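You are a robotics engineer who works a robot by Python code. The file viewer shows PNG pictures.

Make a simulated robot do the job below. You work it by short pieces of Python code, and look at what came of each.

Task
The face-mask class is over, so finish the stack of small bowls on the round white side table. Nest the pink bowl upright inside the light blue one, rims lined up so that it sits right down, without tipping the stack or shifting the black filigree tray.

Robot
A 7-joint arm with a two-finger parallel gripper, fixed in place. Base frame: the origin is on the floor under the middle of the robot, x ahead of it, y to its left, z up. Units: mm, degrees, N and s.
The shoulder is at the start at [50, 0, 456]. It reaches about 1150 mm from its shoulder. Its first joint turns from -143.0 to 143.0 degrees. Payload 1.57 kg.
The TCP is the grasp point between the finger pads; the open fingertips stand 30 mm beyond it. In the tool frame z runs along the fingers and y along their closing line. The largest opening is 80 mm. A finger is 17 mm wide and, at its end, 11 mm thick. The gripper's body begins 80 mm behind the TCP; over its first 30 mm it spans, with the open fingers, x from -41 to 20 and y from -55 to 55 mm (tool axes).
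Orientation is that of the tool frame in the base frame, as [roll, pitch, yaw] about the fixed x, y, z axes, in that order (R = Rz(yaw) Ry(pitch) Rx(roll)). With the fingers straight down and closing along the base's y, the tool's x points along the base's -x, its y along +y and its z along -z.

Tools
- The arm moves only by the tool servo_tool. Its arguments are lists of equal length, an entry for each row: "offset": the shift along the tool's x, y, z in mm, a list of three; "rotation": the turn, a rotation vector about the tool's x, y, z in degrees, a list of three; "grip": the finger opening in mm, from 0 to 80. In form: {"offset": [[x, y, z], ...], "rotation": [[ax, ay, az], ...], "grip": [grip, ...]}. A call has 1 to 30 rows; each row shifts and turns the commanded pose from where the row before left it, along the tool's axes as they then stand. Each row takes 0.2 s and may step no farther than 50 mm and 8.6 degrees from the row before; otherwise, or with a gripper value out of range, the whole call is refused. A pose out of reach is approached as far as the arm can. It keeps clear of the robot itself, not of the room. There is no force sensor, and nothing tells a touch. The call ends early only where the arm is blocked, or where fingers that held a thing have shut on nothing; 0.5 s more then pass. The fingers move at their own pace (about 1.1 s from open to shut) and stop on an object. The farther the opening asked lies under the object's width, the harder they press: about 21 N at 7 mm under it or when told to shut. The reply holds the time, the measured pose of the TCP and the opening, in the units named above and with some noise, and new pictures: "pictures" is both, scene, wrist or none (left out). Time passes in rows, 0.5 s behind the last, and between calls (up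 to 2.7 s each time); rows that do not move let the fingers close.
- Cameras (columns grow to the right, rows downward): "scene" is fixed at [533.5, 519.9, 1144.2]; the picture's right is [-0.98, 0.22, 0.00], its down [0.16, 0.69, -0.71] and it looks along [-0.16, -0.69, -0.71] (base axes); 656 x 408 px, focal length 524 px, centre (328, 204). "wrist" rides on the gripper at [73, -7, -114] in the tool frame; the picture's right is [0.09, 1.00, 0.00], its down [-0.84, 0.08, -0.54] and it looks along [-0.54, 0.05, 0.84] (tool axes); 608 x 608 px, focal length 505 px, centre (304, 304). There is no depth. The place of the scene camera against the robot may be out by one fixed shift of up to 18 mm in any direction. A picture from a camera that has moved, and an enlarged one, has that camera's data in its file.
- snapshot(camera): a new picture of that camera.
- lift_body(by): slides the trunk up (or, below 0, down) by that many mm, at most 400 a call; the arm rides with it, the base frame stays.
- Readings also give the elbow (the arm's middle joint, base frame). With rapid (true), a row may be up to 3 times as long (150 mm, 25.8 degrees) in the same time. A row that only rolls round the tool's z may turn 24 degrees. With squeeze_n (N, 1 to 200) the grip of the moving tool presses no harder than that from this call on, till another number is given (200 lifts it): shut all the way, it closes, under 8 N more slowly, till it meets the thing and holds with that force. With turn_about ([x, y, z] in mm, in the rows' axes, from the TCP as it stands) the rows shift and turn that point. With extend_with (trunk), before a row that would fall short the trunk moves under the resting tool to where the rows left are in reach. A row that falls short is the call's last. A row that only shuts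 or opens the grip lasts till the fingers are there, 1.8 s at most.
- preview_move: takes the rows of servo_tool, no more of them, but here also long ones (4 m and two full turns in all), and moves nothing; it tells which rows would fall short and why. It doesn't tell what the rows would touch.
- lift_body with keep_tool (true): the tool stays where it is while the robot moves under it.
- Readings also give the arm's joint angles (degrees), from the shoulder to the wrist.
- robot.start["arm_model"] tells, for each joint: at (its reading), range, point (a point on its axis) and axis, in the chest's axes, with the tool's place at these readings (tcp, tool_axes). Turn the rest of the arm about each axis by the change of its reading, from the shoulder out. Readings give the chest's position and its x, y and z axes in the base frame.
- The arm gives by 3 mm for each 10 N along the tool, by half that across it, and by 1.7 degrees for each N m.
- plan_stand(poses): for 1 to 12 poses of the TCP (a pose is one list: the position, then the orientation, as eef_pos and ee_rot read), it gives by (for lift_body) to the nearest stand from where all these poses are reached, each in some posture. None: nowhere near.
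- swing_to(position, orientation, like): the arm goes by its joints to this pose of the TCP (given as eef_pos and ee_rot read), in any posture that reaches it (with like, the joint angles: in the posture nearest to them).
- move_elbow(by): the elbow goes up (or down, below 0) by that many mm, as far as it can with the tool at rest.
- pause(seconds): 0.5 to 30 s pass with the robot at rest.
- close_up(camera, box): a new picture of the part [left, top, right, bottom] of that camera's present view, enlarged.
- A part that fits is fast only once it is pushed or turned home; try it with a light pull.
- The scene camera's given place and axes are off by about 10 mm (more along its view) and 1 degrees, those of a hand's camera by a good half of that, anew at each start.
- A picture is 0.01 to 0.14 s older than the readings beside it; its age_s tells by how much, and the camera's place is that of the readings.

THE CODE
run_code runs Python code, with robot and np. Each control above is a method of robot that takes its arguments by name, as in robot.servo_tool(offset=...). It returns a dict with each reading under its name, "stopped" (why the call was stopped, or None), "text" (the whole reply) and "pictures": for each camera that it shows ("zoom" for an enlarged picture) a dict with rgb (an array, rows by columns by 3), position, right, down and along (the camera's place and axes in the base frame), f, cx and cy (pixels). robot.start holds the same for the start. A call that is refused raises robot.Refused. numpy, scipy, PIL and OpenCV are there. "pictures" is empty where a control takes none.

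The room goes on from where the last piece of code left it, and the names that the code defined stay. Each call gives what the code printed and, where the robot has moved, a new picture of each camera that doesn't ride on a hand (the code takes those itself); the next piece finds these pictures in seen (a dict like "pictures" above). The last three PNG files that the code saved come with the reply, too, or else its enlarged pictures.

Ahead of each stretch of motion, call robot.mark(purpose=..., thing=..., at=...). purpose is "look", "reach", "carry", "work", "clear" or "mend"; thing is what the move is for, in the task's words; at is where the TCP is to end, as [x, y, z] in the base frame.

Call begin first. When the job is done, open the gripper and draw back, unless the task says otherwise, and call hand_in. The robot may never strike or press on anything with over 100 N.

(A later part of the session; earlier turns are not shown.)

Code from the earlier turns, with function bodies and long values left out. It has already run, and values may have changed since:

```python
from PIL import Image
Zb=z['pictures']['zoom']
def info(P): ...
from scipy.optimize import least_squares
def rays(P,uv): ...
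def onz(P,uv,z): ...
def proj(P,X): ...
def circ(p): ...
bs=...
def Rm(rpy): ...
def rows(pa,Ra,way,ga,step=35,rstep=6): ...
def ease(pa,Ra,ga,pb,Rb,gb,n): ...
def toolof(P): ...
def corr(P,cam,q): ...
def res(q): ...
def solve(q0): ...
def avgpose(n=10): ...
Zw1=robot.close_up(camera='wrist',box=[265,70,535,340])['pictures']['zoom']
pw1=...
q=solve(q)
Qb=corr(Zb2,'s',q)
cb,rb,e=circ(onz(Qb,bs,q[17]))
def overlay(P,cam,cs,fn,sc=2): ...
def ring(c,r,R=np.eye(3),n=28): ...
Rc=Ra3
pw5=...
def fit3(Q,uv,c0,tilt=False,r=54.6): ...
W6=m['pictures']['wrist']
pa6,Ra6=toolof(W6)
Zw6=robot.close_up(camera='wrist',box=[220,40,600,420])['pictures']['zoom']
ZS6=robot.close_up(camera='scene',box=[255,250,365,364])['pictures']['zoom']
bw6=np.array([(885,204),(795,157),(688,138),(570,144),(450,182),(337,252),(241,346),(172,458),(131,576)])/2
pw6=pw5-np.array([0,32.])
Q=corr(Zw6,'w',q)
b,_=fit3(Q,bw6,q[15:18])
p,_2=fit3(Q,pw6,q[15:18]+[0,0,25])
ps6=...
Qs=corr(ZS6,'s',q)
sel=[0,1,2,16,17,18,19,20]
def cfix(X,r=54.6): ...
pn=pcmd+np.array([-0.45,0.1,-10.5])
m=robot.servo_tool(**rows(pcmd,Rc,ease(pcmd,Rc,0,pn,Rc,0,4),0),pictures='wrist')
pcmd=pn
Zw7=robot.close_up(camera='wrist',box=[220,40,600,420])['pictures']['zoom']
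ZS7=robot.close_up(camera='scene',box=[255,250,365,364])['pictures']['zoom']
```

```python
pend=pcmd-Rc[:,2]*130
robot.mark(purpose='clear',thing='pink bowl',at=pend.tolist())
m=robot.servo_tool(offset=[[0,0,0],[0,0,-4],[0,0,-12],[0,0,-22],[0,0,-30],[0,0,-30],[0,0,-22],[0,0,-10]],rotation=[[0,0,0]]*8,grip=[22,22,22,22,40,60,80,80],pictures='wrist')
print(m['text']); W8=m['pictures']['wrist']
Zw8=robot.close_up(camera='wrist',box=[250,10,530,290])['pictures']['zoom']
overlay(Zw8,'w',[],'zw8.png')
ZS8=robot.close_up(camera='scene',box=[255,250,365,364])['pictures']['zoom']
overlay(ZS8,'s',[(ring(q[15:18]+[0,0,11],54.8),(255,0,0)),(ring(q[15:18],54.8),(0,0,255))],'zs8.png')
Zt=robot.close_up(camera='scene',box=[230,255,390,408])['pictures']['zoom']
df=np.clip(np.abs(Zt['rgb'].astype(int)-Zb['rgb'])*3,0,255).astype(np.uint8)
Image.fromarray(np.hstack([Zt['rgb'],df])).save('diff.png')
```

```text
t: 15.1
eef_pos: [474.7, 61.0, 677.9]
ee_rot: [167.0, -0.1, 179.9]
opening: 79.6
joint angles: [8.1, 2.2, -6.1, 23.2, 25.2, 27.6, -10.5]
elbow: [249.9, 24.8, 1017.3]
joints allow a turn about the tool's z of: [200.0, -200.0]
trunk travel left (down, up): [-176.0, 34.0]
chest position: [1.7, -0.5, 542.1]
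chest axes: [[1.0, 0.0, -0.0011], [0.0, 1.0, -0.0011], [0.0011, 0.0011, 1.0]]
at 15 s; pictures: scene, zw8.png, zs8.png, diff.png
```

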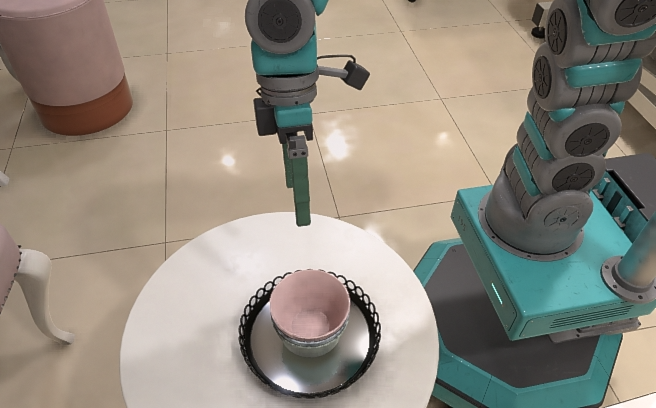

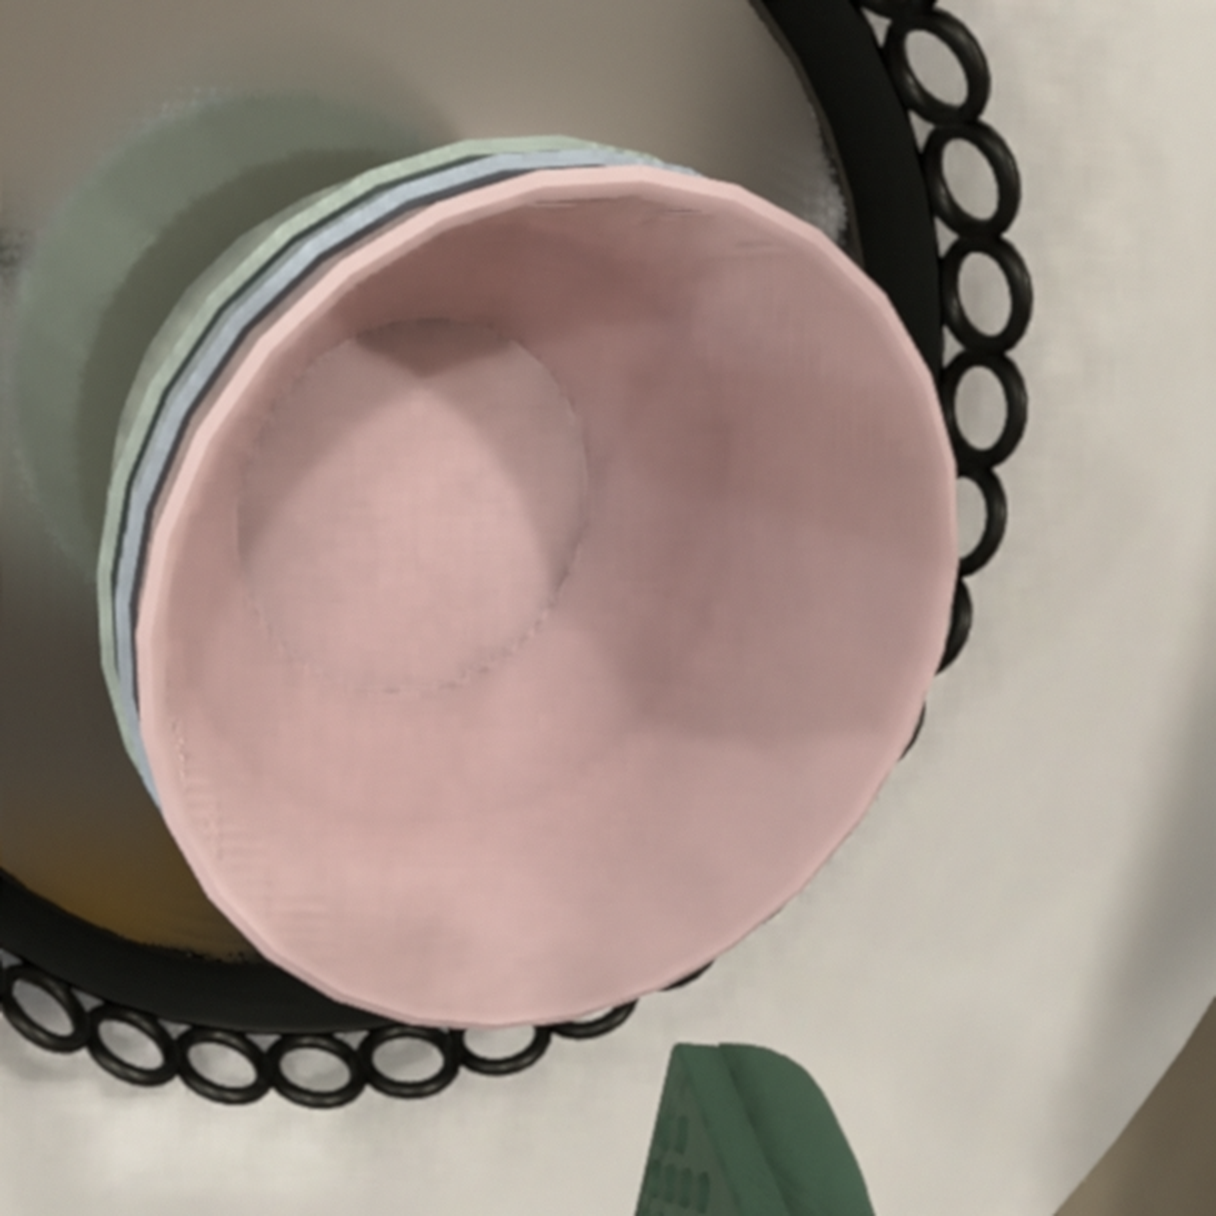

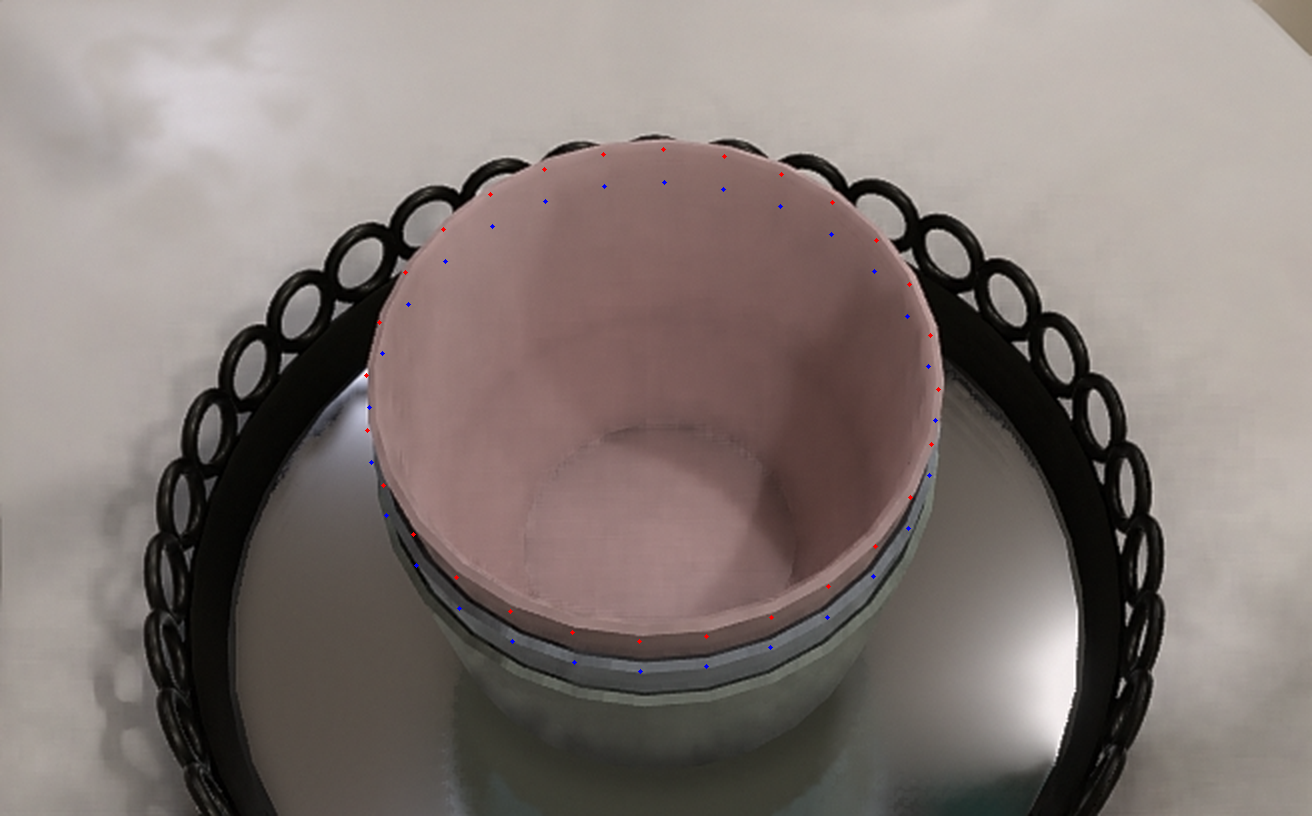

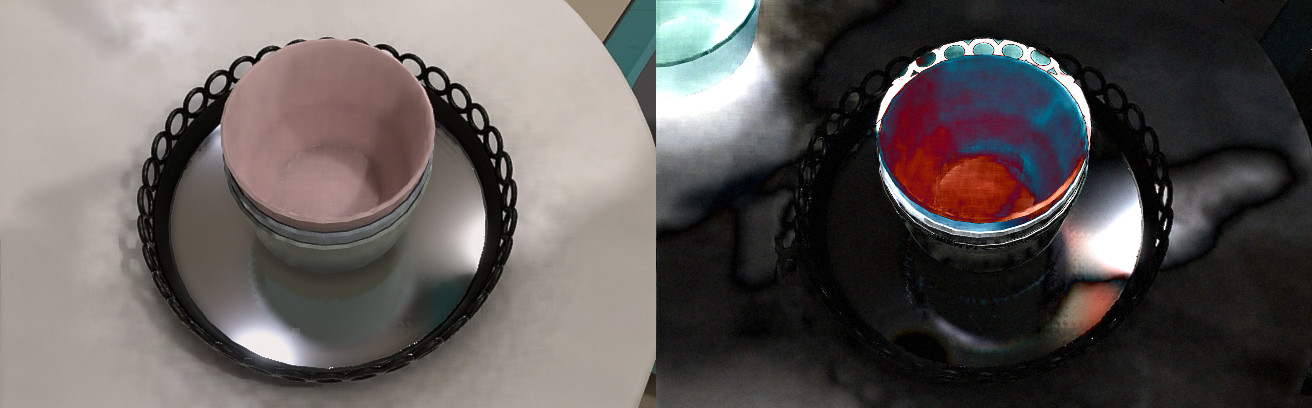

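```python
ZS9=robot.close_up(camera='scene',box=[256,292,365,360])['pictures']['zoom']
overlay(ZS9,'s',[],'zs9.png',sc=3)
Zw9=robot.close_up(camera='wrist',box=[265,30,425,190])['pictures']['zoom']
overlay(Zw9,'w',[],'zw9.png')
pw8=np.array([(640,165),(738,184),(820,230),(886,296),(931,378),(955,470),(957,570),(939,667),(902,759),(848,843),(782,914),(703,969),(617,1006),(524,1026),(431,1024),(343,1002),(267,957),(204,893),(161,815),(138,725),(136,633),(153,530),(193,432),(254,340),(336,262),(431,205),(535,172)])/2
ps8=np.array([(666,139),(727,146),(784,164),(836,193),(879,230),(913,275),(935,326),(943,381),(937,436),(915,490),(880,539),(832,580),(775,611),(710,629),(643,635),(576,626),(513,604),(458,570),(415,526),(385,476),(369,422),(368,367),(381,313),(408,263),(446,220),(492,185),(546,159),(605,143)])/2
Q=corr(Zw8,'w',q); Qs=corr(ZS8,'s',q)
print('wrist',fit3(Q,pw8,q[15:18]+[0,0,14],True))
print('scene',fit3(Qs,ps8,q[15:18]+[0,0,14],True,r=54.9))
print('scene blue before',fit3(Qb,bs,q[15:18],True,r=54.9))
print('wrist pink on table',fit3(corr(Zw1,'w',q),pw1,q[12:15],True))
```

```text
wrist (array([473.86, 145.38, 534.71,   0.18,  -0.92]), np.float64(0.16))
scene (array([474.88, 144.96, 532.57,   0.07,   0.56]), np.float64(0.08))
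scene blue before (array([475.43, 144.25, 517.61,   0.25,   0.71]), np.float64(0.21))
wrist pink on table (array([635.03,   0.34, 503.75,  -0.07,  -0.32]), np.float64(0.1))
at 15 s; pictures: zs9.png, zw9.png
```

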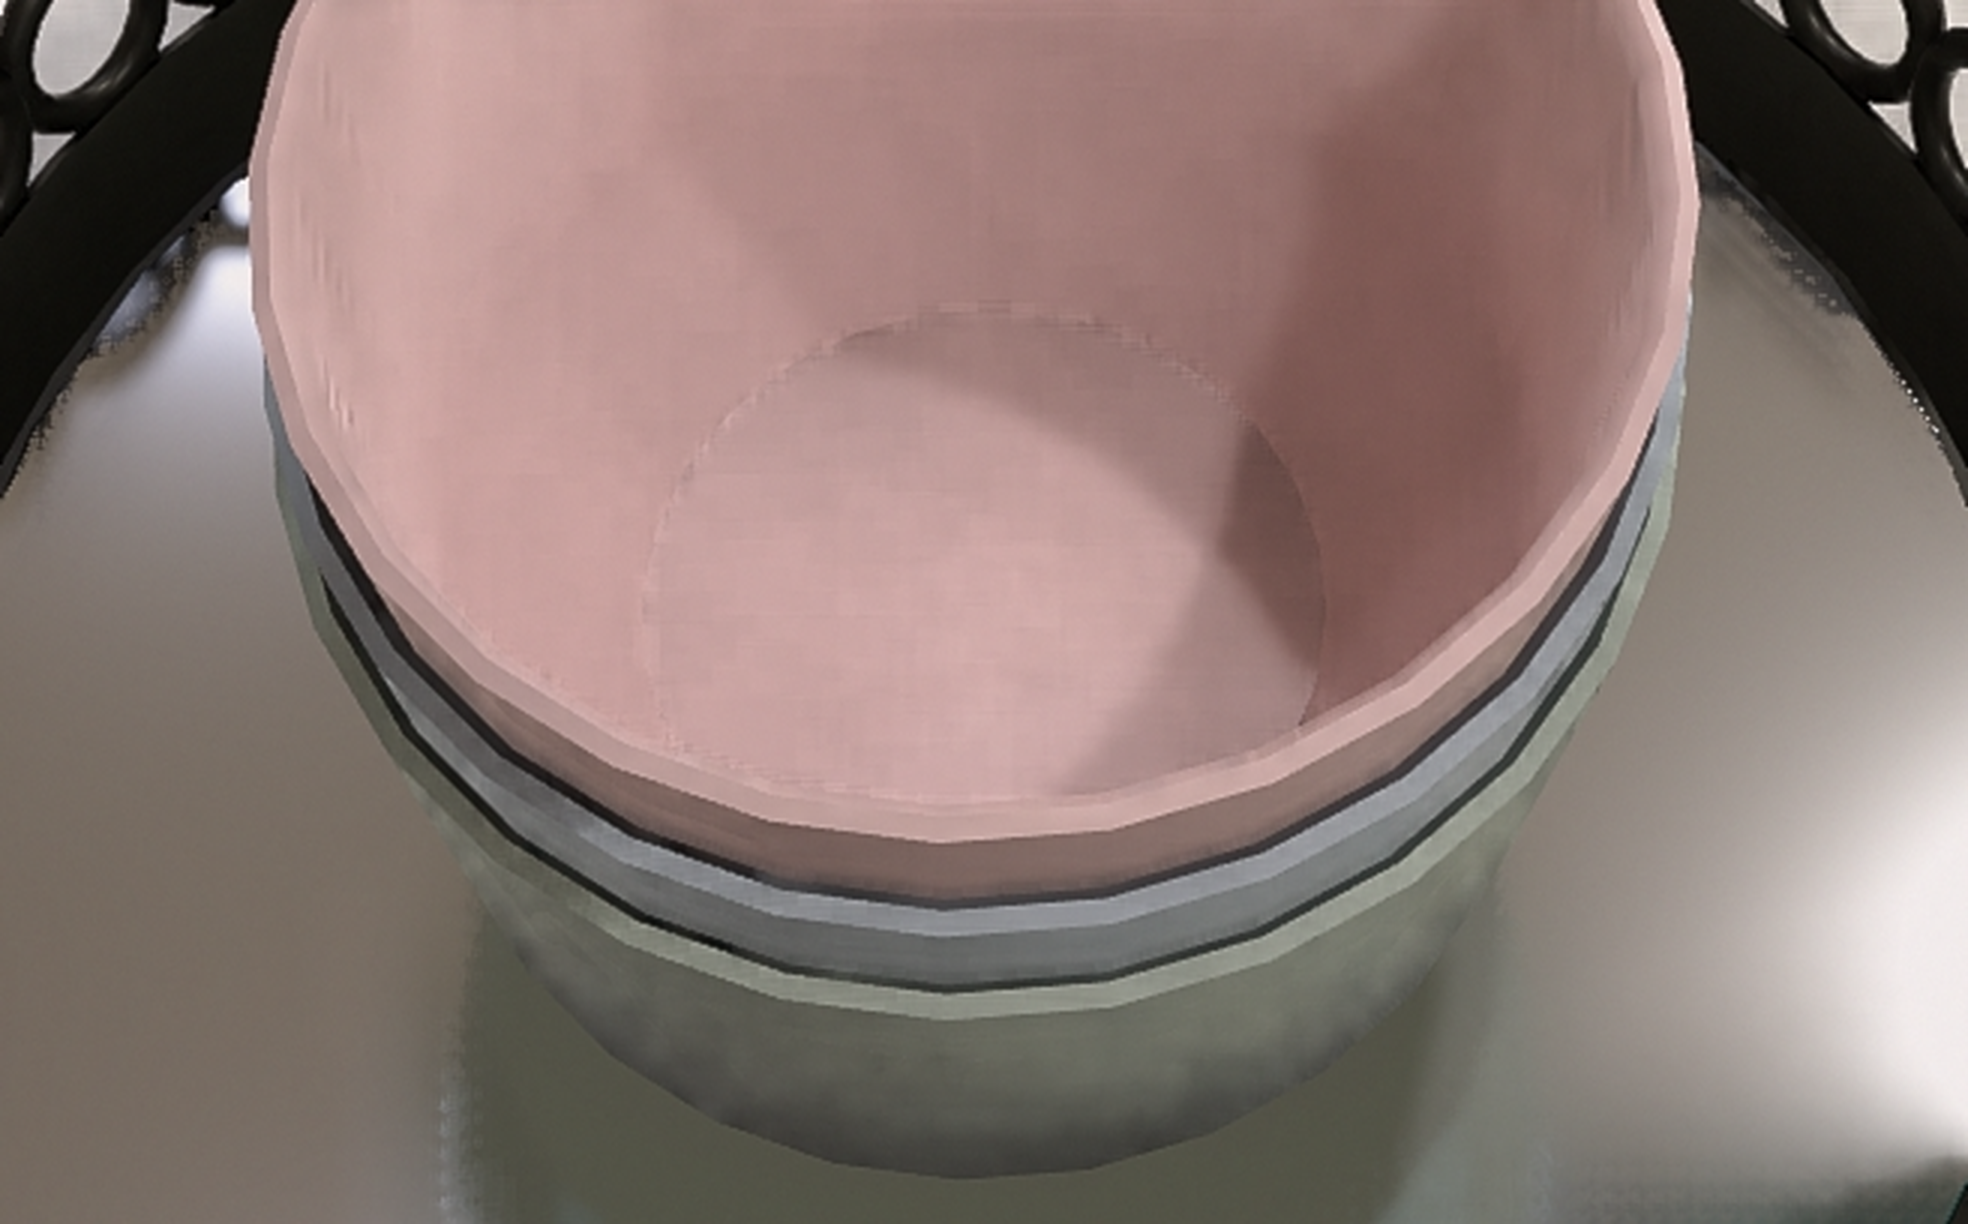

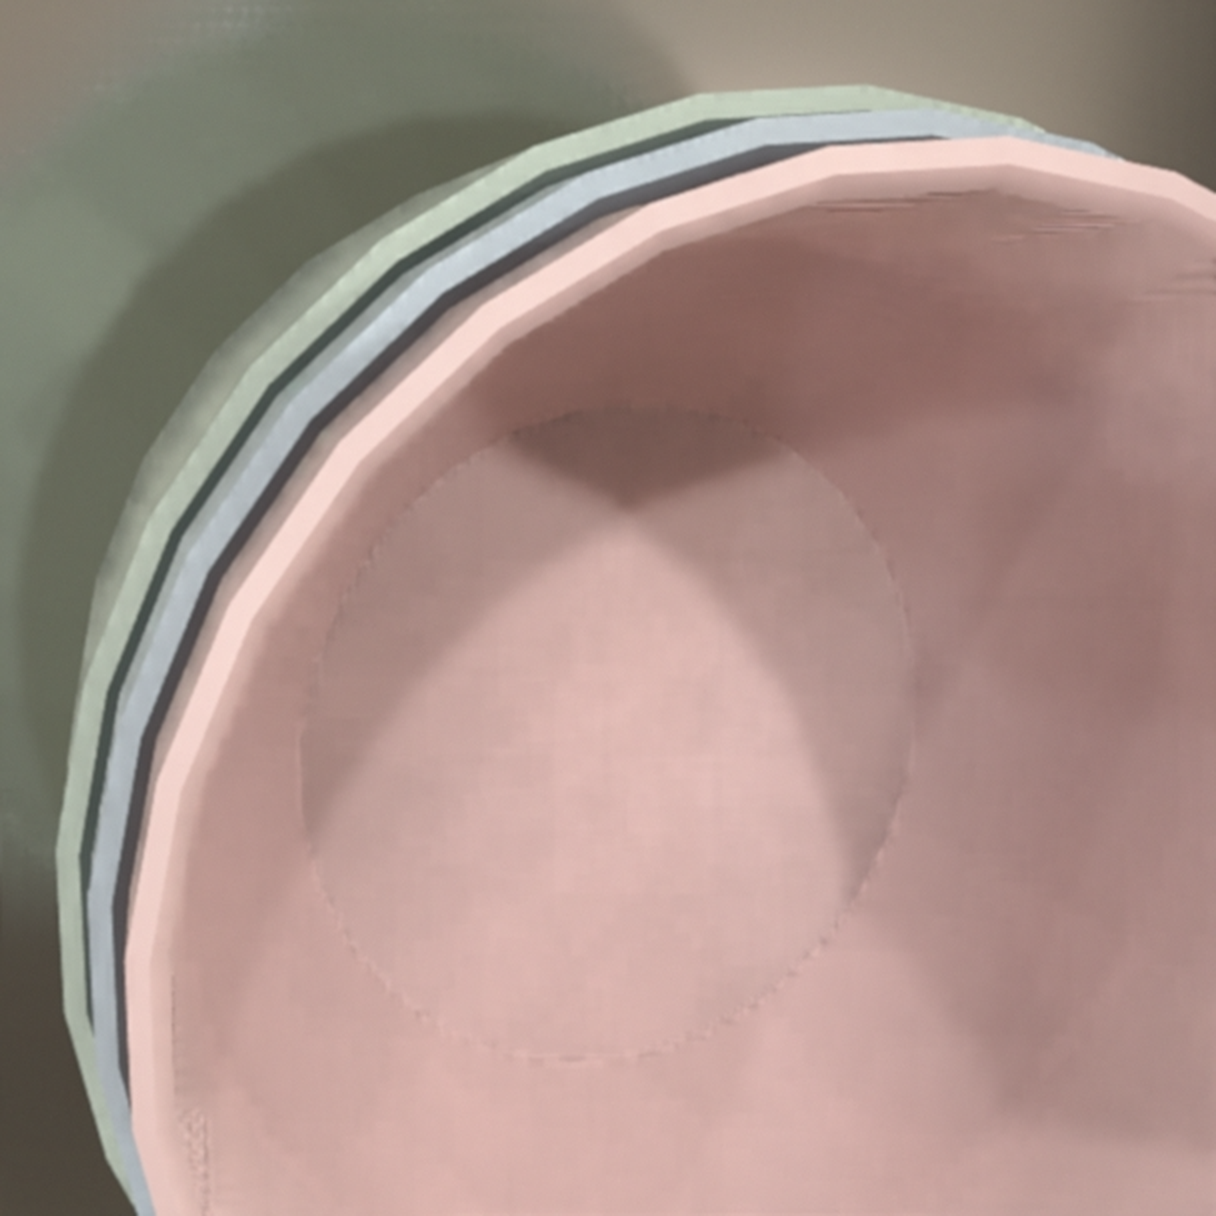

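```python
S={'pink':[(474,678),(610,767),(768,820),(940,843),(1113,829),(1277,782),(1420,704),(1540,599)],
   'blue':[(487,772),(620,860),(774,914),(942,937),(1112,923),(1274,877),(1415,798),(1532,693)],
   'green':[(497,858),(627,943),(779,998),(945,1021),(1112,1007),(1270,962),(1409,884),(1526,780)]}
Wv={'pink':[(1009,137),(828,147),(644,204),(474,309),(332,448),(224,610),(157,781),(127,955)],
    'blue':[(930,109),(757,118),(581,174),(419,273),(285,404),(183,559),(118,722),(88,890)],
    'green':[(866,85),(699,95),(532,148),(376,243),(247,369),(149,518),(86,675),(57,836)]}
Qs=corr(ZS9,'s',q); Q=corr(Zw9,'w',q); out={}
for k in S:
    f=lambda c: np.r_[np.linalg.norm(onz(Qs,np.array(S[k])/3,c[2])[:,:2]-c[:2],axis=1),np.linalg.norm(onz(Q,np.array(Wv[k])/2,c[2])[:,:2]-c[:2],axis=1)]-54.7
    out[k]=least_squares(f,q[15:18]).x; print(k,out[k])
print(out['pink']-out['blue'],out['blue']-out['green'])
```

```text
pink [474.6  145.83 532.66]
blue [474.54 145.75 518.98]
green [474.49 145.81 506.58]
[ 0.07  0.08 13.68] [ 0.05 -0.07 12.41]
at 15 s; pictures: none, as the robot has not moved
```

Request:
hand_in()

```text
Handed in.
```

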